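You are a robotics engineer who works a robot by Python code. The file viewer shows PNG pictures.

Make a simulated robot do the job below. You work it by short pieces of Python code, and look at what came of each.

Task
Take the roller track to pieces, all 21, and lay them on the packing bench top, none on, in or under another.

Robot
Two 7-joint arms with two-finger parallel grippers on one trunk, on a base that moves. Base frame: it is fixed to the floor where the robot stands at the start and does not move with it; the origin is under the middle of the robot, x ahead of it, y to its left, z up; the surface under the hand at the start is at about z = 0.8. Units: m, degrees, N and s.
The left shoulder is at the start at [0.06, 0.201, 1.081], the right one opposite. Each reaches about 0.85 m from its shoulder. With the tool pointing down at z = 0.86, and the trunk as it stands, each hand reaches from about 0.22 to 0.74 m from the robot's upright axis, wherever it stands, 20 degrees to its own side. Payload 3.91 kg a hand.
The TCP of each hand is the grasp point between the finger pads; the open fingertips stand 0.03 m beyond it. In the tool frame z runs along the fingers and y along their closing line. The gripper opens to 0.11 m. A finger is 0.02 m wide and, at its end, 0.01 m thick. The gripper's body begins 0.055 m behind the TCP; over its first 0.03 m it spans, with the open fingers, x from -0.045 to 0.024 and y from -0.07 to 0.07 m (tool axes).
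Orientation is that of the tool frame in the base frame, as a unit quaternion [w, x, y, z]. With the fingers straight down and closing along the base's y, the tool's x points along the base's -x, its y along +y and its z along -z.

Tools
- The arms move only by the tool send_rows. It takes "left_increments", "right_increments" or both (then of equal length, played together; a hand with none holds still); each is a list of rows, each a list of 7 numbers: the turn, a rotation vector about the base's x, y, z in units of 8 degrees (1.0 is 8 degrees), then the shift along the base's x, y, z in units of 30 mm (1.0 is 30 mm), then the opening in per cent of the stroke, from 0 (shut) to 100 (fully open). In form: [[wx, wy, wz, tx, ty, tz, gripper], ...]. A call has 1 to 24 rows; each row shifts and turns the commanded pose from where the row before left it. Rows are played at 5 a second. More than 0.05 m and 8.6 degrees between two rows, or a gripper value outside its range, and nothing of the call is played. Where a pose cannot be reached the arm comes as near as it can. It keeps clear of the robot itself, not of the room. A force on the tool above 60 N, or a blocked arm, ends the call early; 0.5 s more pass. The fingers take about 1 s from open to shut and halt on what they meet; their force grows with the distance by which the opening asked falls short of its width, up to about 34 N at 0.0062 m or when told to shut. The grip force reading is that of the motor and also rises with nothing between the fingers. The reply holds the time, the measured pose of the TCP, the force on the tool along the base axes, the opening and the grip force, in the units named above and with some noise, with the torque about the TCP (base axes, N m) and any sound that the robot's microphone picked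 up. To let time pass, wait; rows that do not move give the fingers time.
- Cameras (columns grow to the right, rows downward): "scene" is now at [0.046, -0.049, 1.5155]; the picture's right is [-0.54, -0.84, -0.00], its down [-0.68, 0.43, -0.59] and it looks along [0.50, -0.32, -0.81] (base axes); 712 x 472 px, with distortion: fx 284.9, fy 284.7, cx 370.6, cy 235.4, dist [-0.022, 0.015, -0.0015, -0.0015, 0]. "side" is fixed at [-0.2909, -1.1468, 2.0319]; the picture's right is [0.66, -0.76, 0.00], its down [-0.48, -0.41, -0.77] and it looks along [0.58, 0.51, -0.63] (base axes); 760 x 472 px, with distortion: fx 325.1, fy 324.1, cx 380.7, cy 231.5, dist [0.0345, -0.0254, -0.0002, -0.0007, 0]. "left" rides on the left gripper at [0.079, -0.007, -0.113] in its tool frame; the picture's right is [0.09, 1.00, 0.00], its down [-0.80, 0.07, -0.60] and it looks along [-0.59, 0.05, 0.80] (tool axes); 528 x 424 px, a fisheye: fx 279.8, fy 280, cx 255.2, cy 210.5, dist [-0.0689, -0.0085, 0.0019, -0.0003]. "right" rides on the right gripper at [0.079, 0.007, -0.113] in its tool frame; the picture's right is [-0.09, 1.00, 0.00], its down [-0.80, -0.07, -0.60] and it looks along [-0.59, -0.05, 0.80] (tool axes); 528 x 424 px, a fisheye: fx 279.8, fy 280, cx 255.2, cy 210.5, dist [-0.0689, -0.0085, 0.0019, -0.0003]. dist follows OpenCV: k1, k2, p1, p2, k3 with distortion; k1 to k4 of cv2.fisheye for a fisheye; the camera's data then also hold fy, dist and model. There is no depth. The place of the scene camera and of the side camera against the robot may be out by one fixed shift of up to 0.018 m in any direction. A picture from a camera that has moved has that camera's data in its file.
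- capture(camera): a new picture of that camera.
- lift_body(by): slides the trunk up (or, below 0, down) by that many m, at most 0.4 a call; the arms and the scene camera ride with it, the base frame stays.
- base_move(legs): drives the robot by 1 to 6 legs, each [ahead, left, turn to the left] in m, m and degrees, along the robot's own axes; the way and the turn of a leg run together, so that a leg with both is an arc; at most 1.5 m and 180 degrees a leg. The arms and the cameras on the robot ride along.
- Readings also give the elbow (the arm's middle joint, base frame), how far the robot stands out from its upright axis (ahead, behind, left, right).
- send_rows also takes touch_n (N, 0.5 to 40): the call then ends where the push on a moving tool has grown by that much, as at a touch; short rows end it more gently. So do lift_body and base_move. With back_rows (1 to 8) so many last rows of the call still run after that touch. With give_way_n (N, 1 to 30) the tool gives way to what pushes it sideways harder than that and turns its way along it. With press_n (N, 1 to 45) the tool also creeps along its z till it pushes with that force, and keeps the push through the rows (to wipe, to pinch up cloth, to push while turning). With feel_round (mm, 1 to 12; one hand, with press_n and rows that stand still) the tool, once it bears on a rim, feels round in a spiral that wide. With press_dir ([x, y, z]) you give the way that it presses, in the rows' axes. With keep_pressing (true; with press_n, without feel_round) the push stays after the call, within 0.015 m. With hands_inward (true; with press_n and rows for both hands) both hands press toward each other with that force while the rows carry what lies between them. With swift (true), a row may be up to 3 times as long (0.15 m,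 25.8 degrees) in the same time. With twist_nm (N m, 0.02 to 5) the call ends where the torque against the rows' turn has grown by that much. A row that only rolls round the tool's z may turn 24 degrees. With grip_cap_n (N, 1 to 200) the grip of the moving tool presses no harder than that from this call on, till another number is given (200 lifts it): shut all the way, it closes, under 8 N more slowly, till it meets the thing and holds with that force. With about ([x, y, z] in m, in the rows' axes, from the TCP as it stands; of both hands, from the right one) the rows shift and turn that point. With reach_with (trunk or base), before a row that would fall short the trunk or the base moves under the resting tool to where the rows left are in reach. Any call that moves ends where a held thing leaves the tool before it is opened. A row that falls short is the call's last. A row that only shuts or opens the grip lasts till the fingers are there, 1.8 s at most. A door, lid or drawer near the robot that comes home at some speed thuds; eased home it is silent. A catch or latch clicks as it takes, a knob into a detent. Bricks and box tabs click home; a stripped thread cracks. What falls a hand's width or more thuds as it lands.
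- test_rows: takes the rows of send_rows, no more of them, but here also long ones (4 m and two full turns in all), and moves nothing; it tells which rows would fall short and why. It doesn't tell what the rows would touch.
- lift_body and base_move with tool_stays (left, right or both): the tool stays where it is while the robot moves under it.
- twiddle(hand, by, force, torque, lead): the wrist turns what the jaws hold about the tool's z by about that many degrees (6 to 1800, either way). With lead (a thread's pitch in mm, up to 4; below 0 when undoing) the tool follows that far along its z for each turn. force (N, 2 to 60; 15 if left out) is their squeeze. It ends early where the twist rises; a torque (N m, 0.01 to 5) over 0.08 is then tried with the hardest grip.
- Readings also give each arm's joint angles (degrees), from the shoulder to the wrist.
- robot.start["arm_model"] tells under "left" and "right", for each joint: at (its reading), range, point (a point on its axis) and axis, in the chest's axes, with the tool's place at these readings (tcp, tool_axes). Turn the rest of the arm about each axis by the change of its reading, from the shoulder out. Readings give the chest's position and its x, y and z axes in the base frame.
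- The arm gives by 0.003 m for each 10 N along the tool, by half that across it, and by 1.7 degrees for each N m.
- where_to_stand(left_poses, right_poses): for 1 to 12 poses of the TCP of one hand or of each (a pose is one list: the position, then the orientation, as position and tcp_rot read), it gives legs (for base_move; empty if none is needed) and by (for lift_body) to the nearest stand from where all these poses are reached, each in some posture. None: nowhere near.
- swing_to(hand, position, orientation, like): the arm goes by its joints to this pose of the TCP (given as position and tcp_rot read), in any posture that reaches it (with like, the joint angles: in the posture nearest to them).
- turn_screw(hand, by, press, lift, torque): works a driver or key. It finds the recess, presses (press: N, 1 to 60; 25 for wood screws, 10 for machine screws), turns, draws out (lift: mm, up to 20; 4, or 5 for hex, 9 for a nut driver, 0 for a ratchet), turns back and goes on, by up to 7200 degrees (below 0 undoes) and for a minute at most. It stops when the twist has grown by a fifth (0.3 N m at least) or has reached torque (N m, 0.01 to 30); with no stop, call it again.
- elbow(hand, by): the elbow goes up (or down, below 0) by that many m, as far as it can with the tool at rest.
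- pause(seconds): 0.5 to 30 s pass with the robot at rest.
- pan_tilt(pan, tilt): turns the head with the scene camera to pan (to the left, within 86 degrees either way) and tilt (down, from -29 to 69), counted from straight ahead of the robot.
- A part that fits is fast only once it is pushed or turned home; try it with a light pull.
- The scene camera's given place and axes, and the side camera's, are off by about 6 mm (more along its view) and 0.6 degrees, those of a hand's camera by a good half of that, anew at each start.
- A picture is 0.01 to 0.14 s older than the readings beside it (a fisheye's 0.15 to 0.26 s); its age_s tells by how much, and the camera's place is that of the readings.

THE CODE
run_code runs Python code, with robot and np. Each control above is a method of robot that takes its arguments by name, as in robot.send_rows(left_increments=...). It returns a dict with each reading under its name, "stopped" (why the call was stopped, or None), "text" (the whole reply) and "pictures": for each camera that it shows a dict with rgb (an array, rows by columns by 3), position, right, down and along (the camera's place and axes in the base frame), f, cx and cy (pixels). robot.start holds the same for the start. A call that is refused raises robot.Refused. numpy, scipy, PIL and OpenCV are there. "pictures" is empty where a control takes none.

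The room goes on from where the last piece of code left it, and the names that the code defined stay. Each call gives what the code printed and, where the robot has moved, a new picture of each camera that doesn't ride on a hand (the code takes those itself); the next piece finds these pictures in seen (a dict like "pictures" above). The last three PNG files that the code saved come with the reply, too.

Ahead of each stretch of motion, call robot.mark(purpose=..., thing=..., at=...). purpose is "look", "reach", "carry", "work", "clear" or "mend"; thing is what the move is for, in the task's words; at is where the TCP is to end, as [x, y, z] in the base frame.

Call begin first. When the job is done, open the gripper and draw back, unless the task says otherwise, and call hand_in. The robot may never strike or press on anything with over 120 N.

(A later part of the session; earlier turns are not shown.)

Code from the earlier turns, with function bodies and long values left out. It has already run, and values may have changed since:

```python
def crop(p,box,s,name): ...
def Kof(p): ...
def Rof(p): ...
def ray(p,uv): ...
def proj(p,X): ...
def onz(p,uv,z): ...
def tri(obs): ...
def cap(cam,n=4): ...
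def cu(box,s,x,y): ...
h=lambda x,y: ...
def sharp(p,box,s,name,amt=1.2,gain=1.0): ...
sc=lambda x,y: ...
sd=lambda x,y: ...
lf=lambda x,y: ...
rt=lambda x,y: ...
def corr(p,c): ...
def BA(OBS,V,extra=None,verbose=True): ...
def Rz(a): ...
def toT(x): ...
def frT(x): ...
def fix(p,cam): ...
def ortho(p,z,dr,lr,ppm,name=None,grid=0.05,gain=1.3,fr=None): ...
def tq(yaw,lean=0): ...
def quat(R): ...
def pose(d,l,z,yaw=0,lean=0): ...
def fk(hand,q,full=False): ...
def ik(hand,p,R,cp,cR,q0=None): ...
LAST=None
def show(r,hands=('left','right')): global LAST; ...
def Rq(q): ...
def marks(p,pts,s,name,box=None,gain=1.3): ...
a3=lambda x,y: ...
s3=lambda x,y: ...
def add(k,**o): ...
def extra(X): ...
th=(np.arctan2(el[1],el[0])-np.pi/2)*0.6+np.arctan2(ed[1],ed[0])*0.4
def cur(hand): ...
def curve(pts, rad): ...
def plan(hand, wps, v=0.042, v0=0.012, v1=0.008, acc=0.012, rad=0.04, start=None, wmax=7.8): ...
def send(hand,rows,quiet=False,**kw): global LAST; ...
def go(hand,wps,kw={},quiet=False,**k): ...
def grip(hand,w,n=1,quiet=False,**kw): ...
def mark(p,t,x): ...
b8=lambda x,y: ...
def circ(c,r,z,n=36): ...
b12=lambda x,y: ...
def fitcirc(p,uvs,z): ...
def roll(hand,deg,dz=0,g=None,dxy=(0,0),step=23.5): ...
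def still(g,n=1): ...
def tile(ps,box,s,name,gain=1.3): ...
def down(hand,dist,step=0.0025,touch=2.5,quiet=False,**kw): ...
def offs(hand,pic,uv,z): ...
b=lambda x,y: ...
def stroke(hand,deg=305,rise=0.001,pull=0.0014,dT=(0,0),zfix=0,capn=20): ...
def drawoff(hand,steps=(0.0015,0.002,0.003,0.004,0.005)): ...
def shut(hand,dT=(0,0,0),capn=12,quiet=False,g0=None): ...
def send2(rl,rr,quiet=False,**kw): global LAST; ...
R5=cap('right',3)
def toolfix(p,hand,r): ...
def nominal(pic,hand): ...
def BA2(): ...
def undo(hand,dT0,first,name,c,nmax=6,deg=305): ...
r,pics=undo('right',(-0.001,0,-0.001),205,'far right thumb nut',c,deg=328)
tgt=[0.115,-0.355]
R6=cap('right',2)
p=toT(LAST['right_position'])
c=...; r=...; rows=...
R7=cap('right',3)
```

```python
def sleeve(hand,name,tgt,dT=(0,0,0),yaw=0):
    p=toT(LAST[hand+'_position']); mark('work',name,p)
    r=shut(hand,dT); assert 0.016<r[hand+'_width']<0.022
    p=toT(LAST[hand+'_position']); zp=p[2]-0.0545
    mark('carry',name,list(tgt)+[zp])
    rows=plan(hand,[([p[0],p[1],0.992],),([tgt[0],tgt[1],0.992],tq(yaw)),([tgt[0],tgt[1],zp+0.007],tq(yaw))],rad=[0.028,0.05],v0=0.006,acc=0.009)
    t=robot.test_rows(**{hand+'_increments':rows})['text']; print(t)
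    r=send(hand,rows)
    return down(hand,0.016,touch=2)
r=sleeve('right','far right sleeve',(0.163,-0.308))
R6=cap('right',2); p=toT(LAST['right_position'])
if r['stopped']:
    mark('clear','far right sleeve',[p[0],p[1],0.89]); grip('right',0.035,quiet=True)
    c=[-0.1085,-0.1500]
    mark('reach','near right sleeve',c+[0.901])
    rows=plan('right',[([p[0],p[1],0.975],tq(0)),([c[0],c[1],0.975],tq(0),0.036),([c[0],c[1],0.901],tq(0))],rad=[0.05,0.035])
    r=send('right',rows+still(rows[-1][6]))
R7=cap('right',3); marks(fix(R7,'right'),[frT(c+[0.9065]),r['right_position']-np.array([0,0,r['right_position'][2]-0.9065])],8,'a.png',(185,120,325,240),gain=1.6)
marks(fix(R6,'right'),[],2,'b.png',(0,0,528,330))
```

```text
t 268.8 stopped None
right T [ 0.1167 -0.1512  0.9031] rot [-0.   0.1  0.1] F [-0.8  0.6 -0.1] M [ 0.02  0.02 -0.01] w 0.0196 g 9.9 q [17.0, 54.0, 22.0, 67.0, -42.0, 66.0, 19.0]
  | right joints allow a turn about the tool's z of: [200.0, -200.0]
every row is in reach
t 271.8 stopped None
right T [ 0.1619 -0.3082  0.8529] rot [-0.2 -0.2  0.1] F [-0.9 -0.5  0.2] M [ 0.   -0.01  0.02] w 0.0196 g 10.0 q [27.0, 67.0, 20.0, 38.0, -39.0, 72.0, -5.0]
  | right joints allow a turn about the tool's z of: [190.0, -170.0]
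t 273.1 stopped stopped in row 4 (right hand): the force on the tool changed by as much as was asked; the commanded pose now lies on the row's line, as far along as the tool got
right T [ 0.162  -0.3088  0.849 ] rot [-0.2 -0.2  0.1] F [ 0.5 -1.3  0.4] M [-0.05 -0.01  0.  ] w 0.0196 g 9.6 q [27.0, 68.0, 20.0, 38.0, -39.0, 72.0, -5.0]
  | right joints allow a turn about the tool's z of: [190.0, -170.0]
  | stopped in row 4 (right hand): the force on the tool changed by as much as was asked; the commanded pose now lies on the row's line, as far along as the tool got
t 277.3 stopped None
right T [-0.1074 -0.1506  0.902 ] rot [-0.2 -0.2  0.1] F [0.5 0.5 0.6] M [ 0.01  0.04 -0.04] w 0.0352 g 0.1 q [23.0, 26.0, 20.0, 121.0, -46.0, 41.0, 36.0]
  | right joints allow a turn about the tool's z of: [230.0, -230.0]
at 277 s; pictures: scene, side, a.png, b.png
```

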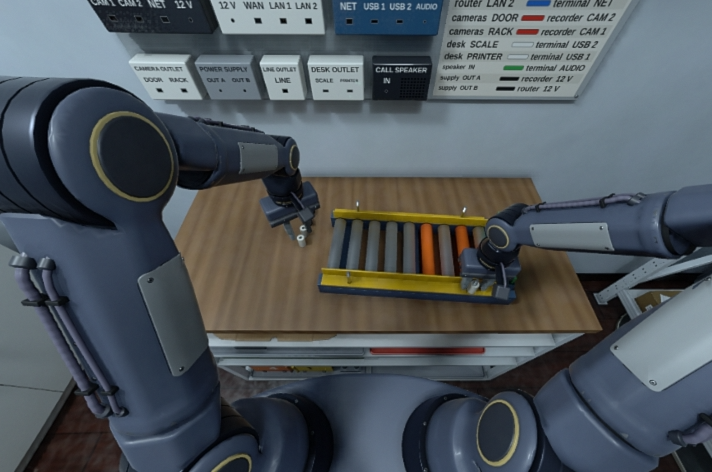

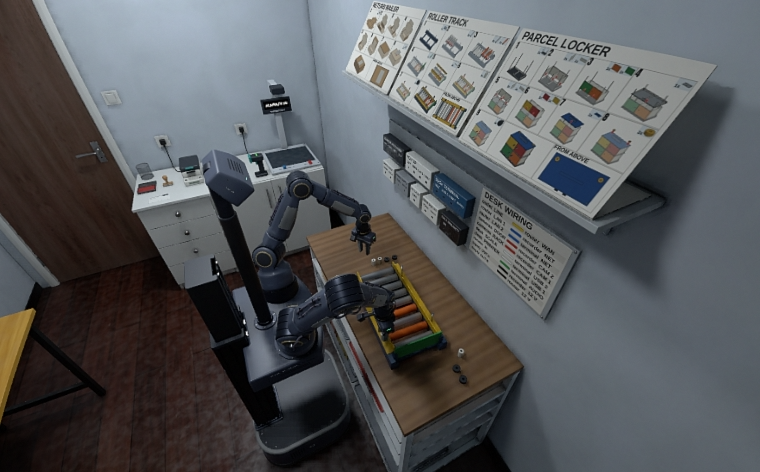

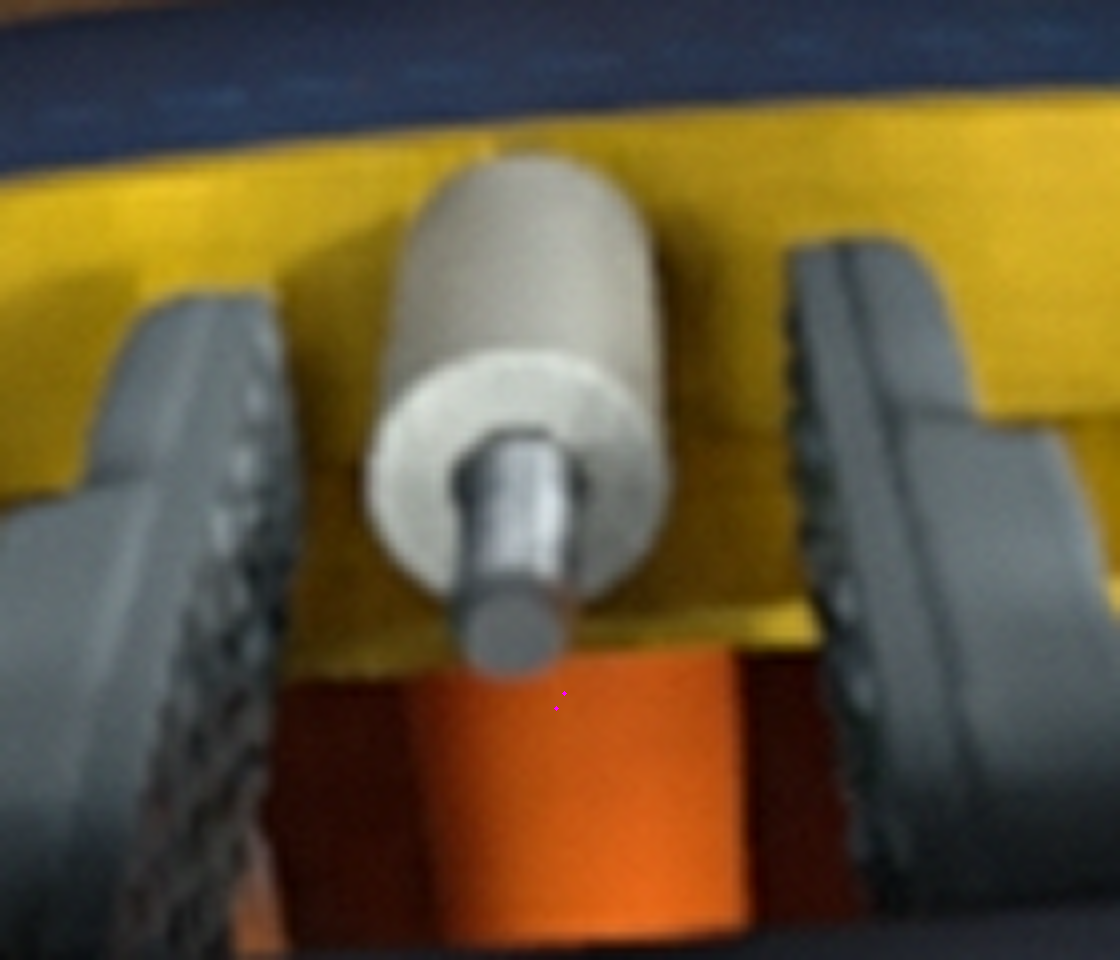

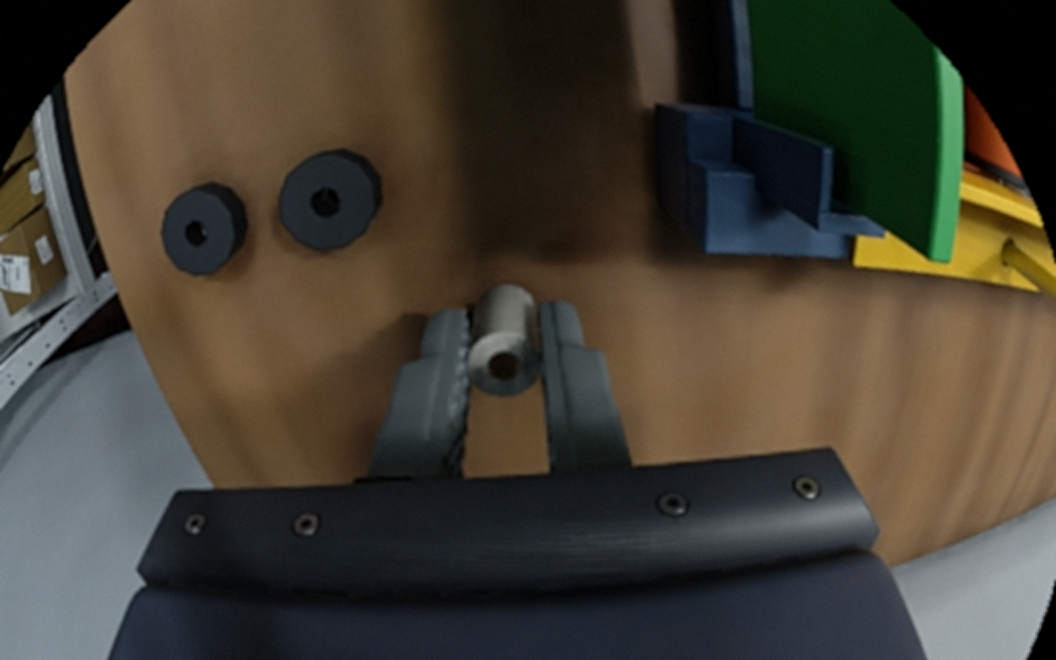

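```python
r=sleeve('right','near right sleeve',(0.170,-0.250),dT=(-0.002,-0.0015,0))
R6=cap('right',2); p=toT(LAST['right_position'])
if r['stopped']:
    mark('clear','near right sleeve',[p[0],p[1],0.89]); grip('right',0.034,quiet=True)
    c=[0.1,0.0]
    mark('reach','far rail',c+[0.892])
    rows=plan('right',[([p[0],p[1],0.90],tq(0)),([p[0]-0.005,p[1]+0.02,0.965],tq(12)),([c[0],c[1],0.965],tq(88),0.026),([c[0],c[1],0.893],tq(90))],rad=[0.02,0.035,0.04])
    r=send('right',rows+still(rows[-1][6]))
R8=cap('right',3); marks(fix(R8,'right'),[frT([toT(r['right_position'])[0],l,0.88]) for l in np.arange(-0.1,0.25,0.02)],3,'a.png',(0,0,528,330),gain=1.4)
marks(fix(R6,'right'),[],2,'b.png',(0,0,528,330))
```

```text
t 279.4 stopped None
right T [-0.1118 -0.1506  0.9042] rot [-0.3  0.2 -0. ] F [-0.4  0.8  2.3] M [ 0.01 -0.03  0.  ] w 0.0193 g 9.7 q [23.0, 26.0, 20.0, 122.0, -46.0, 42.0, 36.0]
  | right joints allow a turn about the tool's z of: [230.0, -230.0]
every row is in reach
t 282.7 stopped None
right T [ 0.1719 -0.2496  0.8575] rot [-0.   0.1 -0. ] F [0.4 0.2 0.1] M [-0.01 -0.    0.  ] w 0.0193 g 9.9 q [22.0, 67.0, 20.0, 41.0, -40.0, 72.0, 2.0]
  | right joints allow a turn about the tool's z of: [180.0, -180.0]
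t 284.1 stopped stopped in row 4 (right hand): the force on the tool changed by as much as was asked; the commanded pose now lies on the row's line, as far along as the tool got
right T [ 0.1705 -0.2505  0.8498] rot [-0.   0.1 -0. ] F [ 0.4 -0.7  1.1] M [-0.04 -0.04  0.01] w 0.0193 g 10.0 q [22.0, 68.0, 20.0, 41.0, -40.0, 71.0, 2.0]
  | right joints allow a turn about the tool's z of: [180.0, -180.0]
  | stopped in row 4 (right hand): the force on the tool changed by as much as was asked; the commanded pose now lies on the row's line, as far along as the tool got
t 289.0 stopped None
right T [0.0992 0.0023 0.8934] rot [ 0.7 -0.1 90. ] F [-0.4 -0.2 -0.6] M [-0.04  0.   -0.02] w 0.03 g 0.1 q [7.0, 63.0, 32.0, 68.0, -52.0, 69.0, -50.0]
  | right joints allow a turn about the tool's z of: [270.0, -130.0]
at 289 s; pictures: scene, side, a.png, b.png
```

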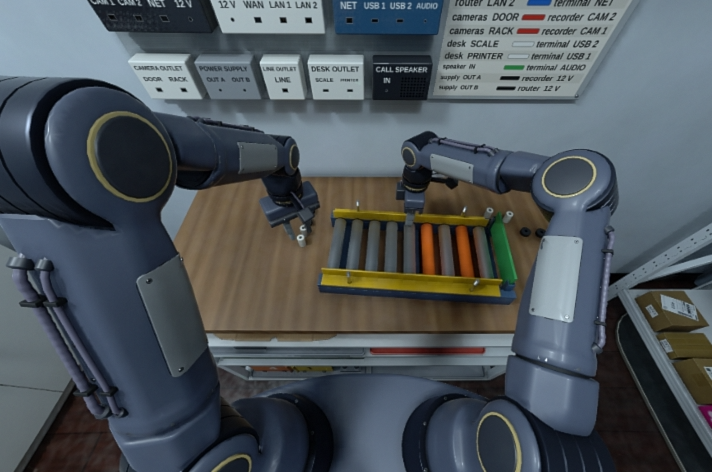

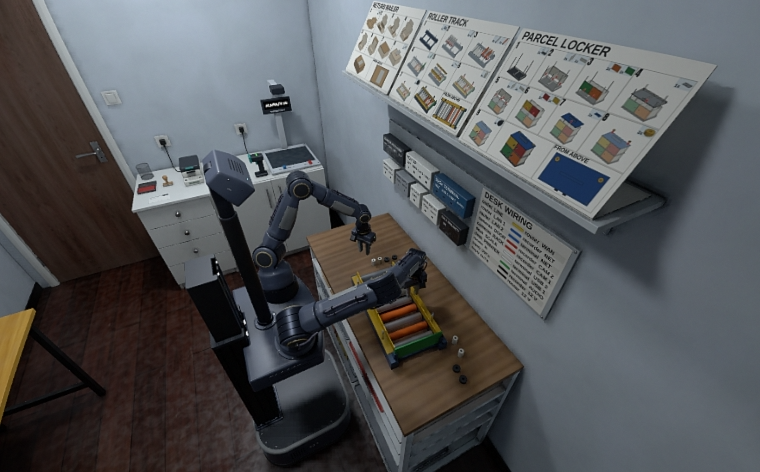

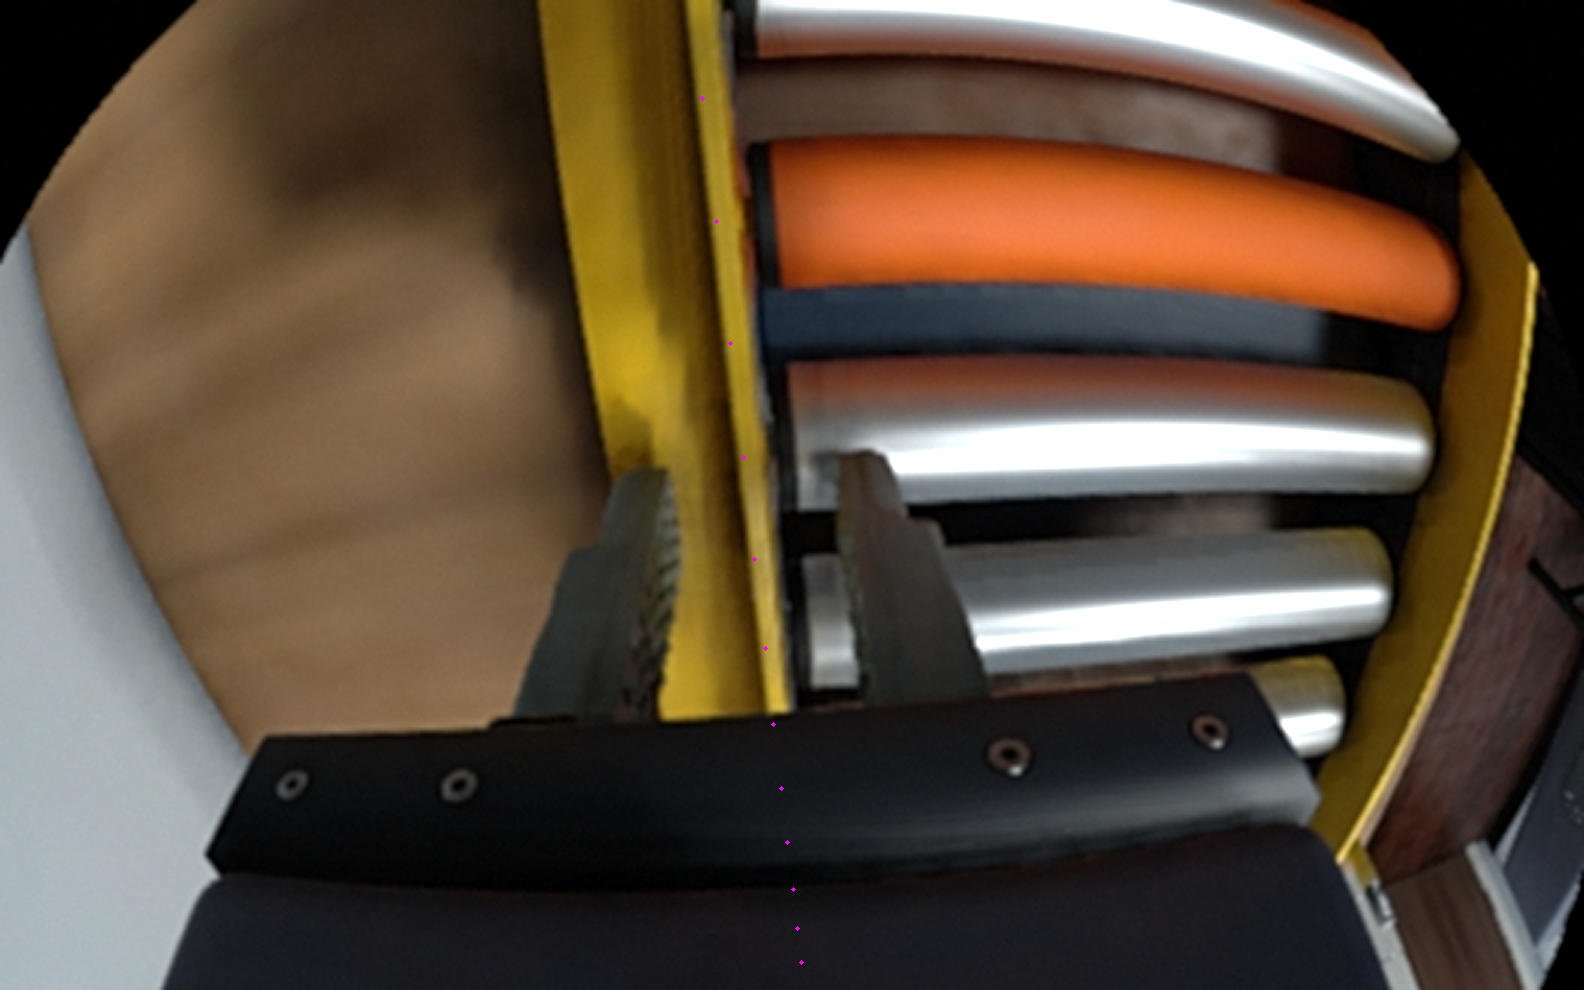

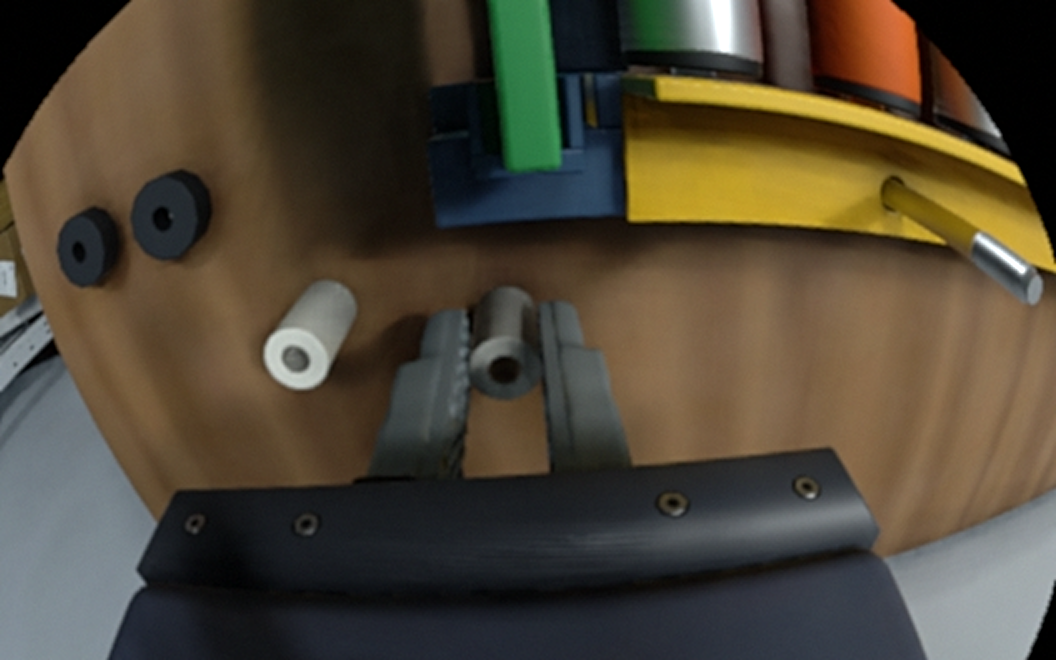

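```python
mark('work','far rail',[0.099,0.002,0.955])
r=shut('right',capn=30)
zg=toT(r['right_position'])[2]
r=send('right',[[0,0,0,0,0,d/0.03,0] for d in [0.002,0.003]+[0.005]*12],touch_n=10)
R9=cap('right',2); marks(fix(R9,'right'),[],2.5,'a.png',(0,0,528,330),gain=1.4)
D9=cap('side',3); marks(fix(D9,'side'),[],7,'b.png',(335,235,480,395),gain=2)
S9=cap('scene',3); marks(fix(S9,'scene'),[],5,'c.png',(280,170,560,320),gain=1.3)
```

```text
t 290.0 stopped None
right T [0.0992 0.0022 0.8933] rot [ 0.6 -0.3 90. ] F [ 0.1 -0.7 -0.5] M [-0.03 -0.04 -0.04] w 0.0036 g 34.1 q [7.0, 63.0, 32.0, 68.0, -52.0, 69.0, -50.0]
  | right joints allow a turn about the tool's z of: [270.0, -130.0]
t 293.2 stopped None
right T [ 0.0988 -0.      0.9579] rot [ 0.7 -0.2 90. ] F [-0.   0.1 -3.4] M [-0.    0.02 -0.03] w 0.0033 g 33.8 q [5.0, 57.0, 34.0, 66.0, -48.0, 76.0, -51.0]
  | right joints allow a turn about the tool's z of: [270.0, -130.0]
at 293 s; pictures: scene, side, a.png, b.png, c.png
```

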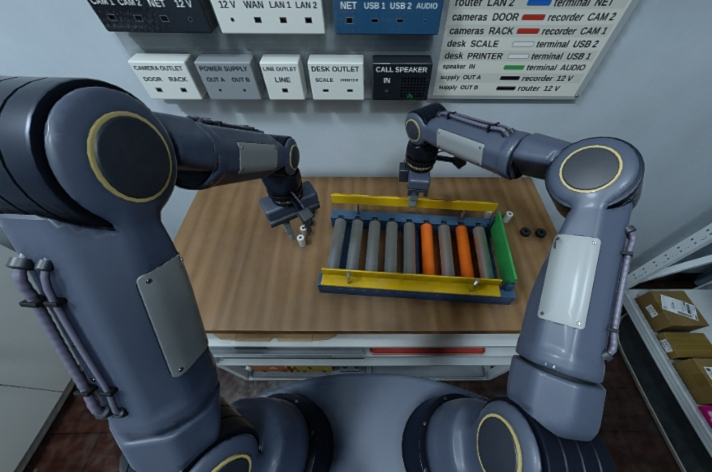

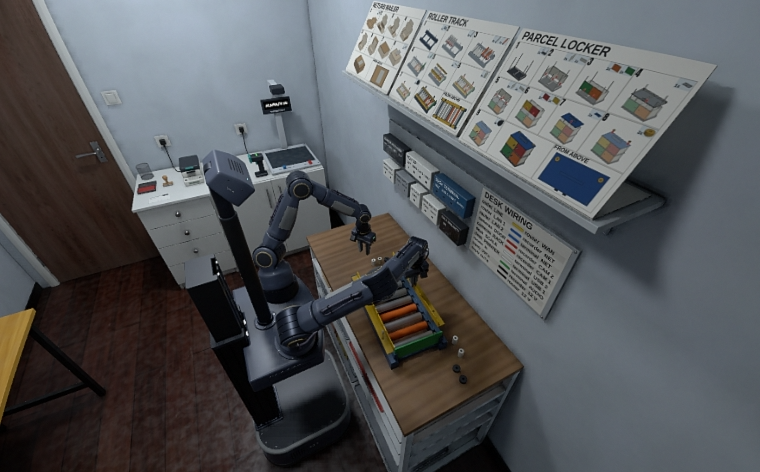

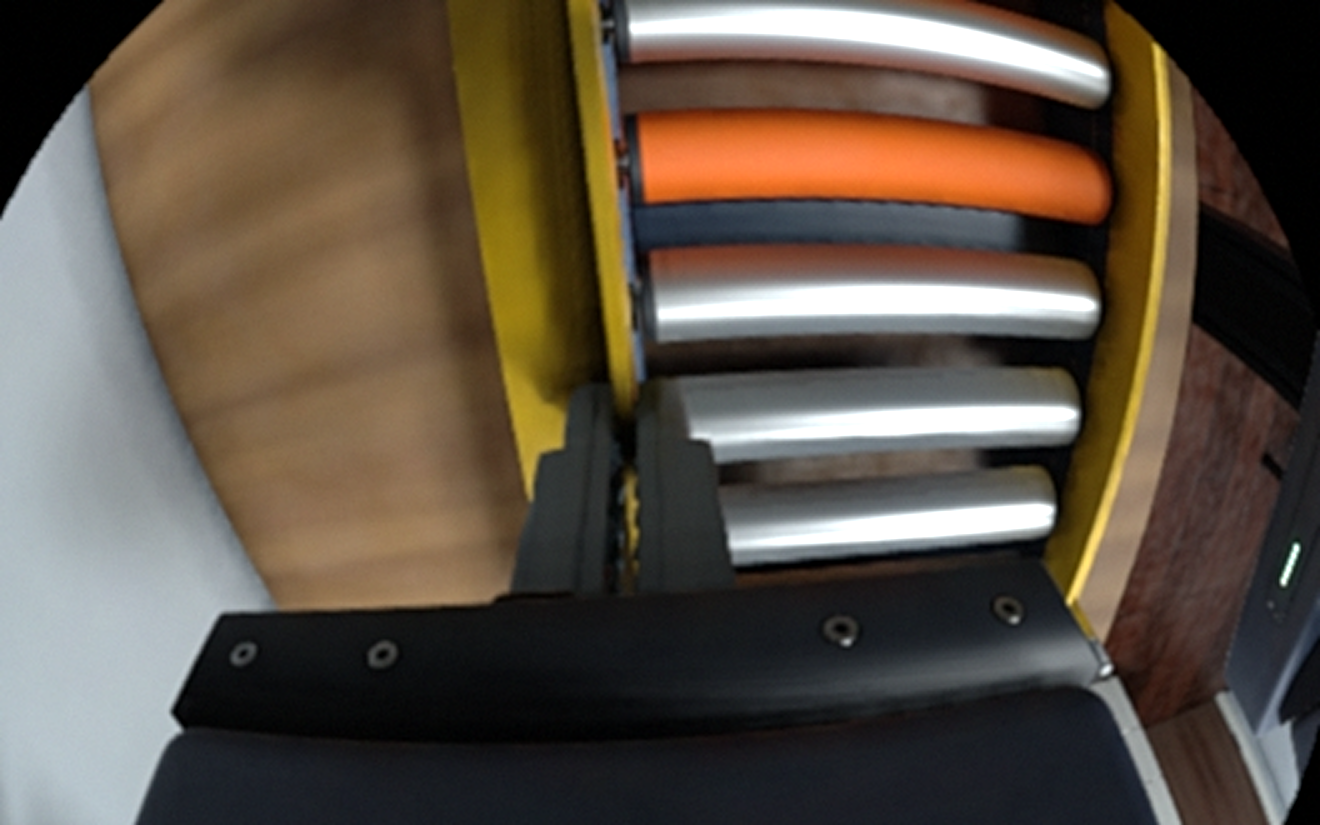

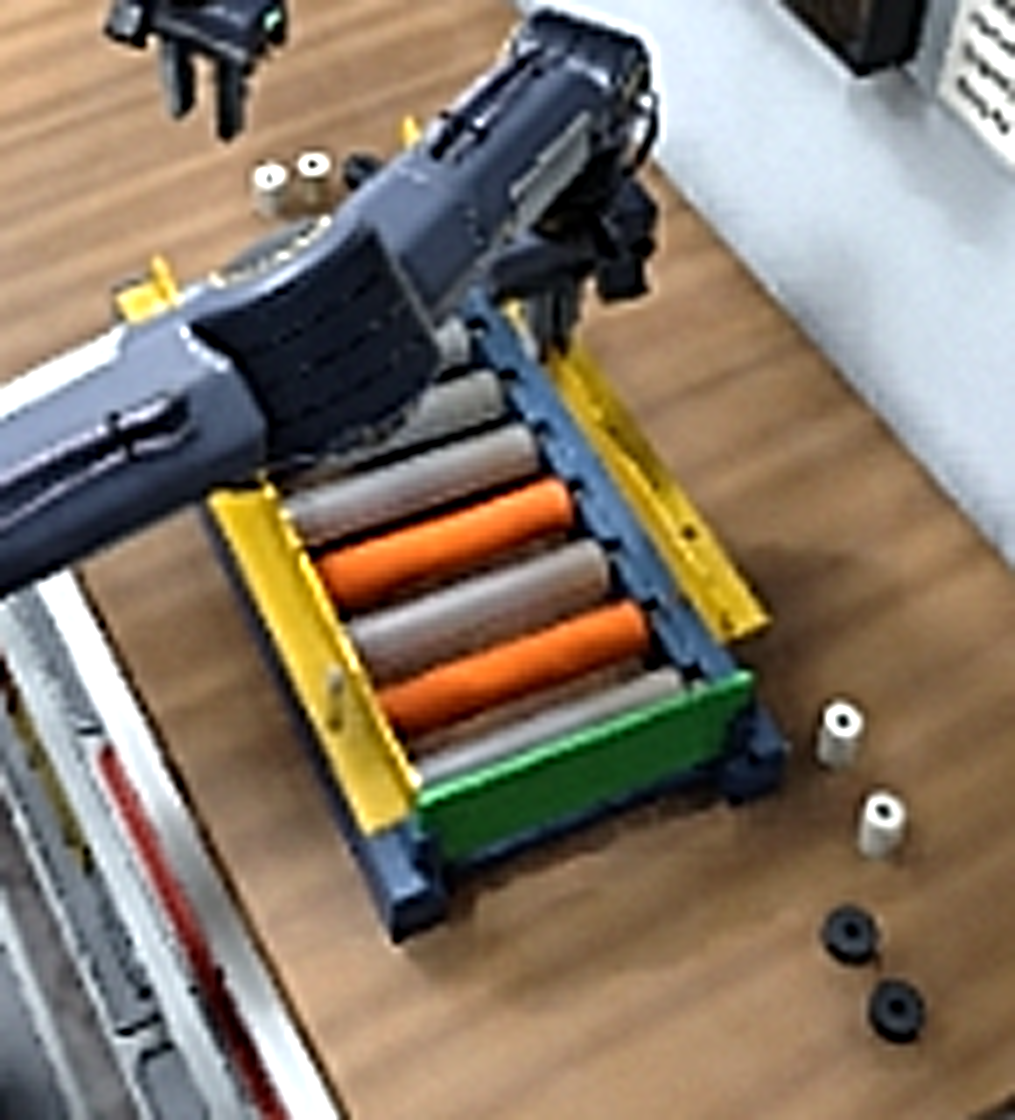

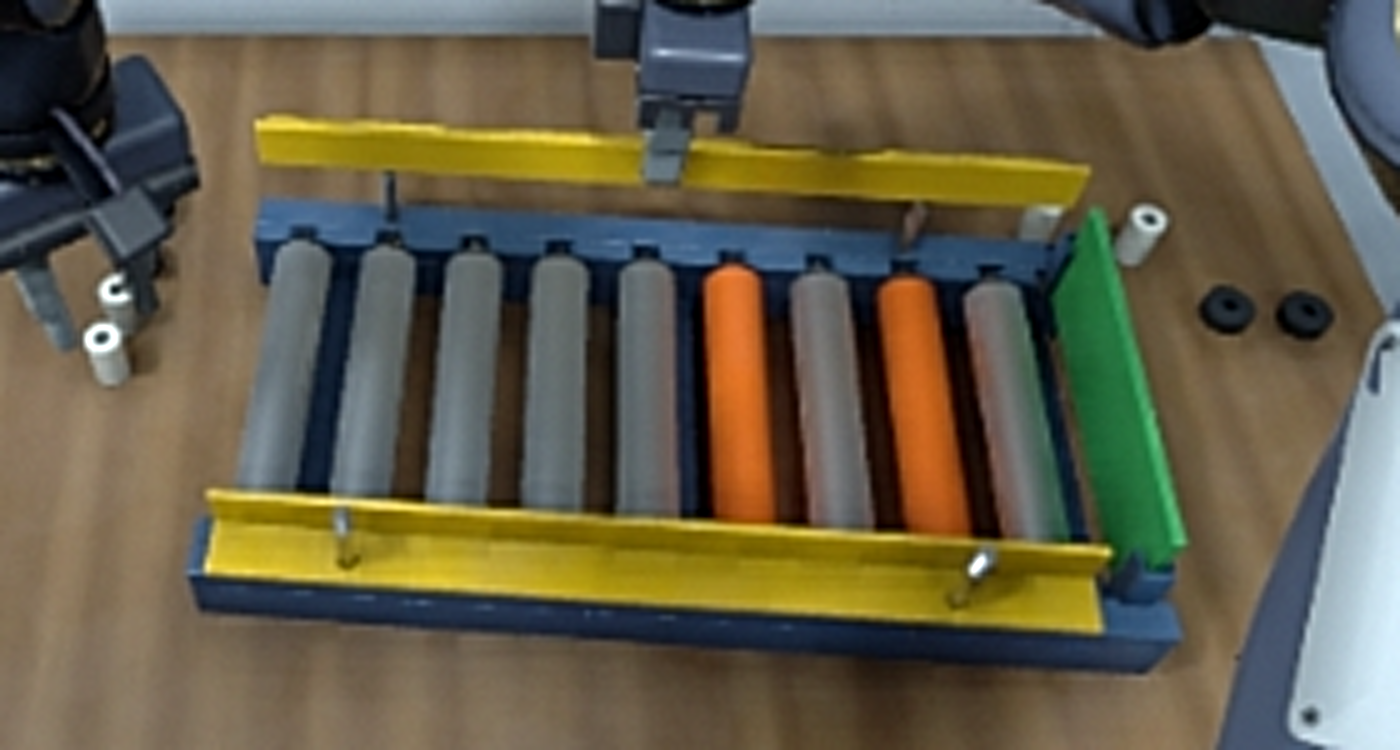

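```python
p=toT(LAST['right_position']); tgt=[0.167,0.024]; zp=zg-0.051
mark('carry','far rail',tgt+[zp])
rows=plan('right',[([p[0]+0.01,p[1]+0.003,0.968],),([tgt[0],tgt[1],0.965],tq(90)),([tgt[0],tgt[1],zp+0.009],tq(90))],rad=[0.01,0.028],v=0.03,v0=0.006,acc=0.007)
print(robot.test_rows(right_increments=rows)['text'])
r=send('right',rows)
r=down('right',0.02,touch=4.5)
R10=cap('right',2); marks(fix(R10,'right'),[],2.5,'a.png',(0,0,528,330),gain=1.4)
S9=cap('scene',3); marks(fix(S9,'scene'),[],5,'c.png',(280,170,560,320),gain=1.3)
```

```text
every row is in reach
t 295.4 stopped None
right T [0.168  0.0247 0.8493] rot [-0.4  0.2 90.1] F [-0.4  0.2 -3. ] M [ 0.01  0.02 -0.03] w 0.0033 g 33.8 q [1.0, 78.0, 31.0, 41.0, -54.0, 75.0, -59.0]
  | right joints allow a turn about the tool's z of: [240.0, -110.0]
t 297.1 stopped stopped in row 6 (right hand): the force on the tool changed by as much as was asked; the commanded pose now lies on the row's line, as far along as the tool got
right T [0.1665 0.026  0.8421] rot [ 0.1 -0.2 90. ] F [-0.3  0.3 -1. ] M [ 0.18 -0.02 -0.06] w 0.0033 g 33.8 q [1.0, 79.0, 31.0, 41.0, -53.0, 74.0, -59.0]
  | right joints allow a turn about the tool's z of: [240.0, -110.0]
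  | stopped in row 6 (right hand): the force on the tool changed by as much as was asked; the commanded pose now lies on the row's line, as far along as the tool got
at 297 s; pictures: scene, side, a.png, c.png
```

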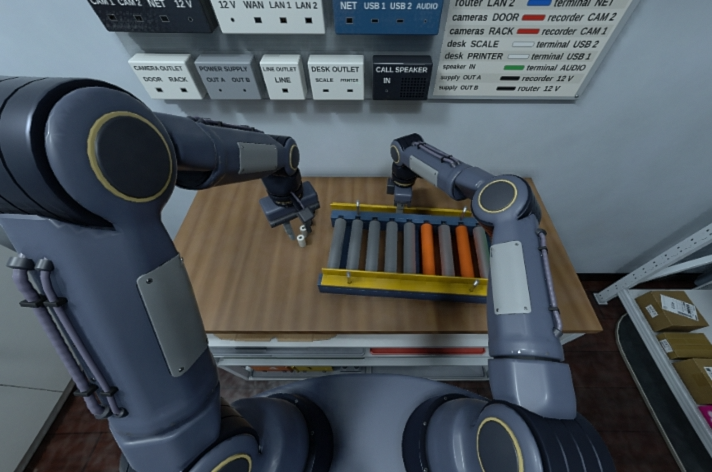

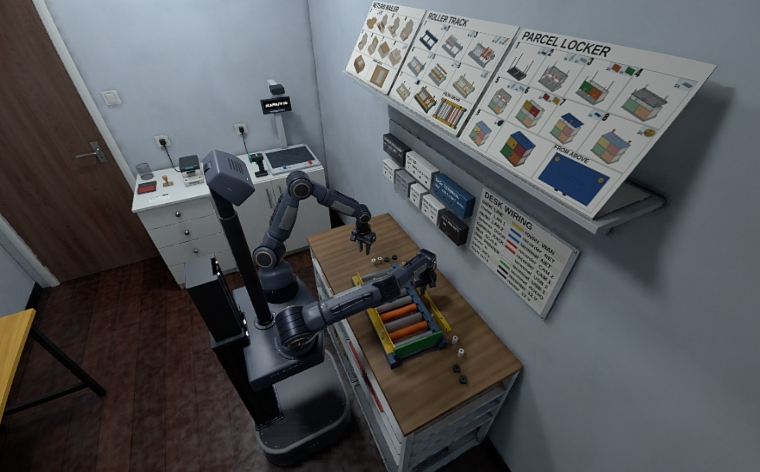

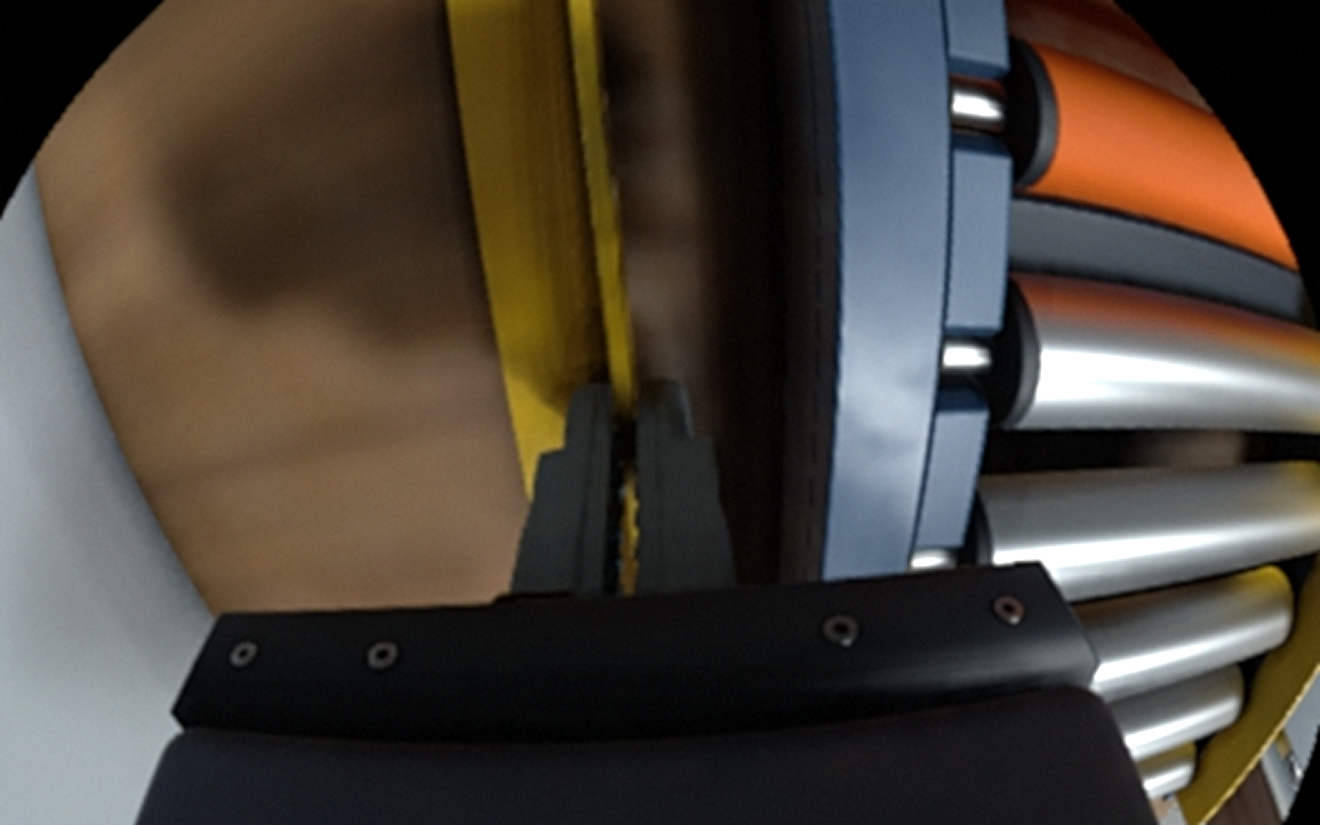

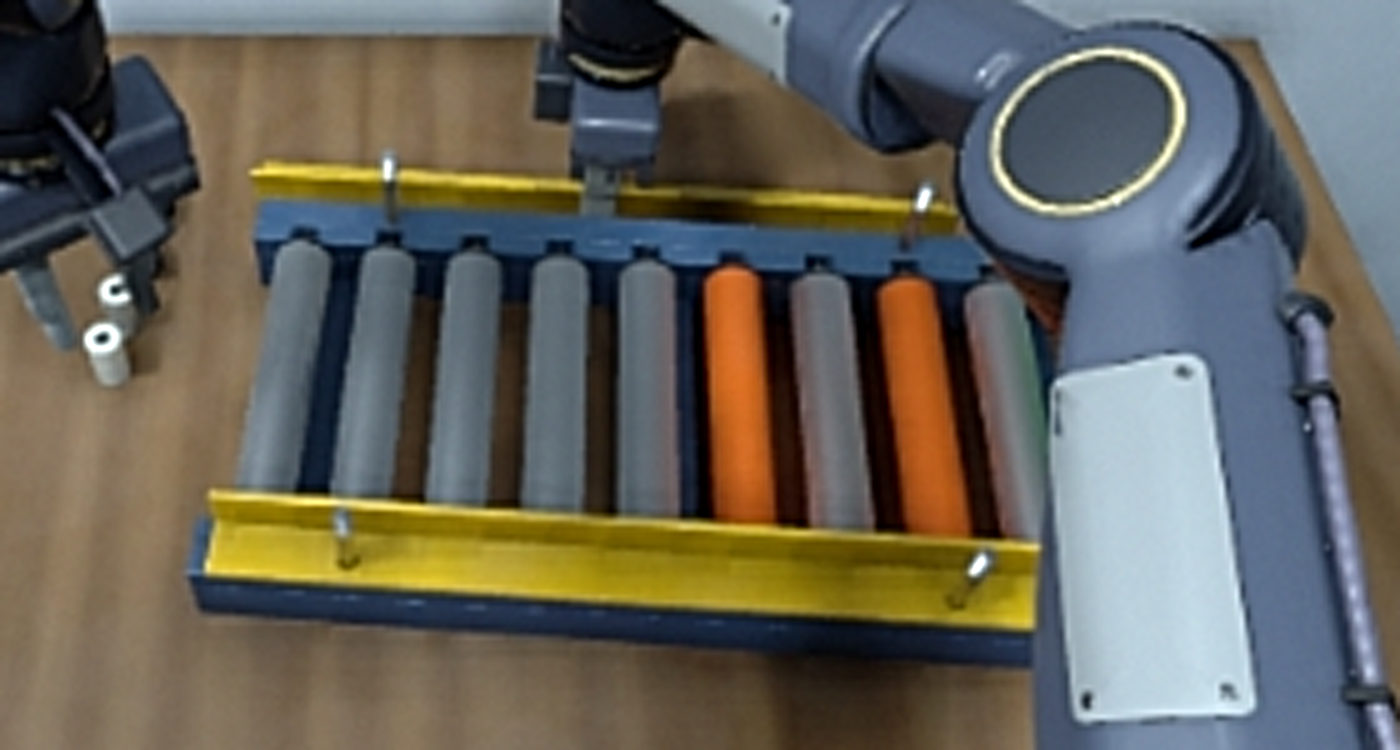

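```python
def onl(p,uv,l):
    d=ray(p,uv)@Rz(th); o=toT(p['position']); return o+d*(l-o[1])/d[1]
for uv in [(1435,395),(1250,462),(1080,527)]: print(onl(fix(R5,'right'),a3(*uv),-0.2365).round(4))
p=toT(LAST['right_position'])
mark('clear','far rail',[p[0],p[1],0.9]); grip('right',0.02,quiet=True)
c=[0.003,-0.2405]
mark('reach','end stop',c+[0.915])
rows=plan('right',[([p[0],p[1],0.90],tq(90)),([p[0]-0.01,p[1]-0.015,0.975],tq(80),0.024),([c[0],c[1],0.975],tq(3),0.032),([c[0],c[1],0.915],tq(0))],rad=[0.02,0.045,0.03])
r=send('right',rows+still(rows[-1][6]))
R11=cap('right',3); marks(fix(R11,'right'),[frT([d,toT(r['right_position'])[1],0.905]) for d in np.arange(-0.1,0.11,0.02)],3,'a.png',(0,0,528,330),gain=1.4)
```

```text
[ 0.0964 -0.2365  0.8366]
[ 0.0151 -0.2365  0.8251]
[-0.0469 -0.2365  0.8182]
t 301.5 stopped None
right T [ 0.0028 -0.2404  0.9152] rot [0.  0.4 0.1] F [ 0.9  0.9 -0.3] M [ 0.01 -0.02  0.02] w 0.0315 g 0.0 q [29.0, 35.0, 18.0, 93.0, -38.0, 54.0, 13.0]
  | right joints allow a turn about the tool's z of: [230.0, -200.0]
at 302 s; pictures: scene, side, a.png
```

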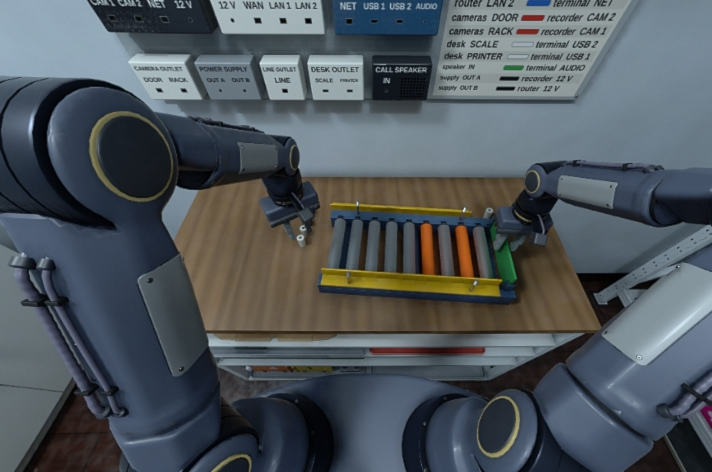

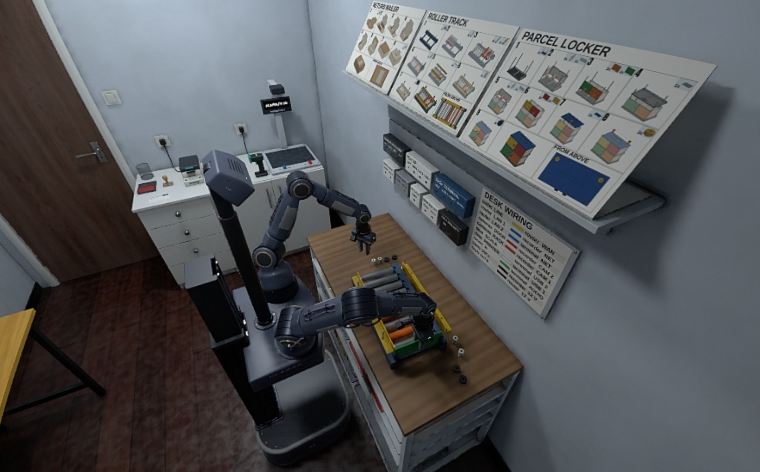

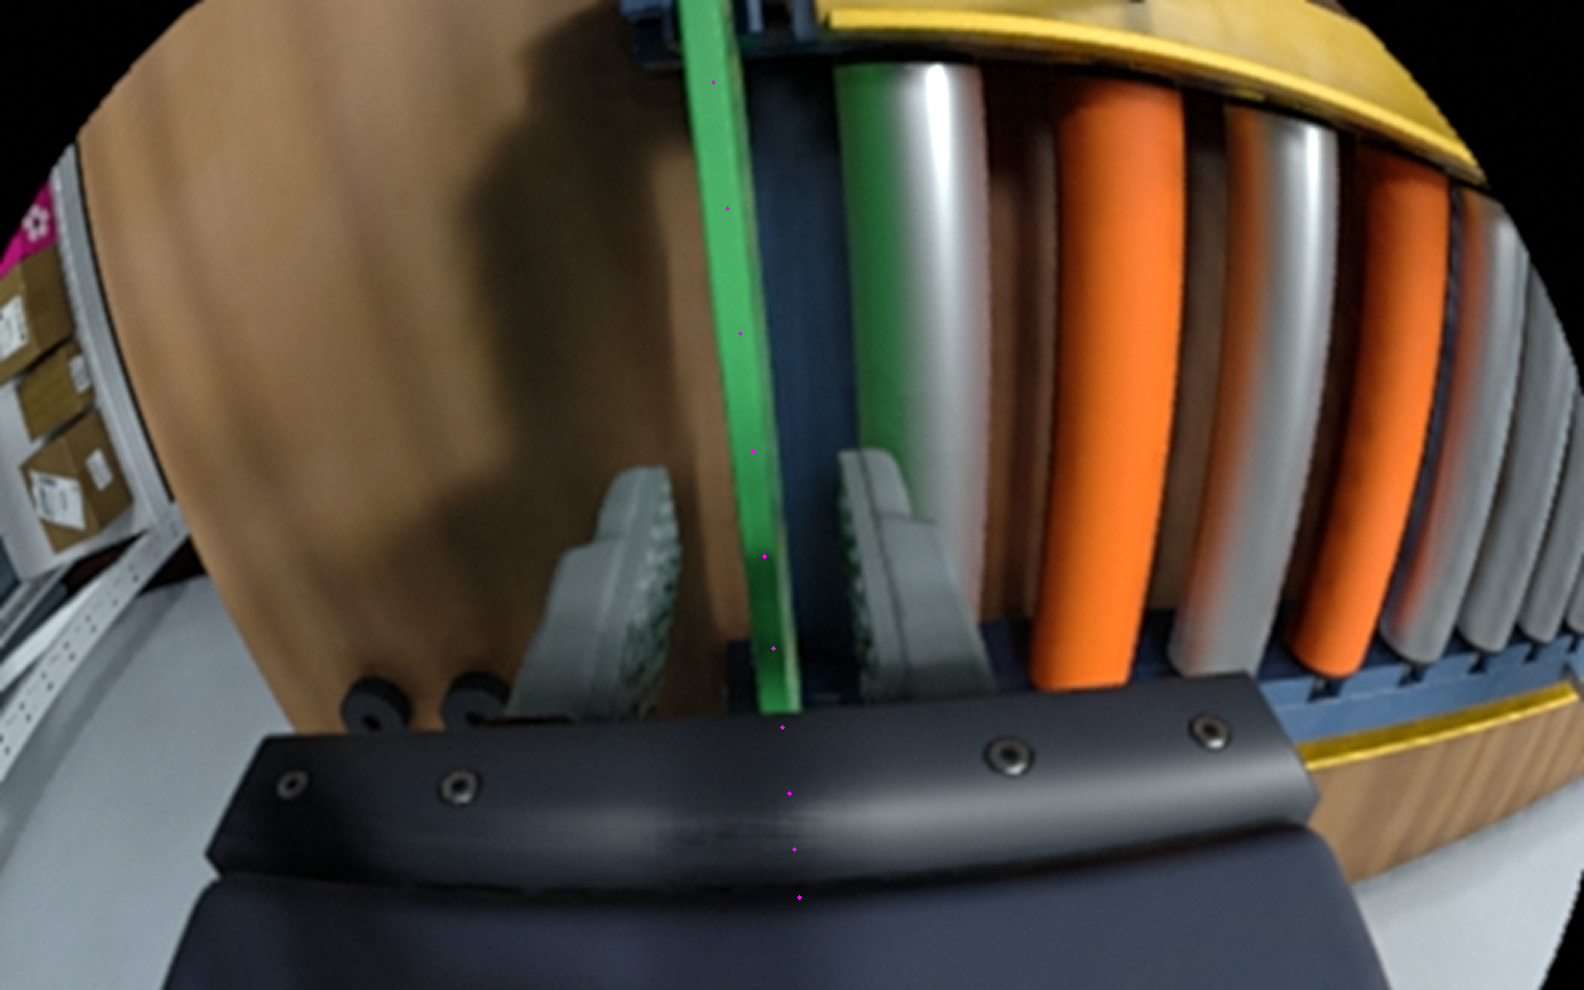

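```python
mark('work','end stop',[0.003,-0.2405,0.985])
r=shut('right',capn=30)
zg=toT(r['right_position'])[2]
r=send('right',[[0,0,0,0,0,d/0.03,0] for d in [0.002,0.003]+[0.005]*12],touch_n=10)
p=toT(r['right_position'])
pts=[frT([p[0]+s*0.102,p[1],p[2]-0.01-hh]) for s in (-1,1) for hh in (0,0.06,0.07,0.08,0.09)]
D9=cap('side',3); marks(fix(D9,'side'),pts,10,'b.png',(370,285,480,385),gain=2)
S9=cap('scene',3); marks(fix(S9,'scene'),pts,8,'c.png',(440,180,580,320),gain=1.3)
L17=cap('left',3); marks(fix(L17,'left'),pts,3,'a.png',gain=1.3)
```

```text
t 303.2 stopped None
right T [ 0.0039 -0.2413  0.9138] rot [0.2 0.3 0.1] F [ 0.5  1.  -0.8] M [ 0.07 -0.03 -0.02] w 0.0052 g 33.7 q [29.0, 35.0, 18.0, 93.0, -38.0, 54.0, 12.0]
  | right joints allow a turn about the tool's z of: [230.0, -200.0]
t 306.4 stopped None
right T [ 0.0044 -0.2405  0.9801] rot [0.1 0.1 0.1] F [-0.6  0.6 -1. ] M [0.04 0.   0.  ] w 0.0052 g 33.8 q [28.0, 29.0, 20.0, 90.0, -34.0, 63.0, 10.0]
  | right joints allow a turn about the tool's z of: [230.0, -200.0]
at 306 s; pictures: scene, side, b.png, c.png, a.png
```

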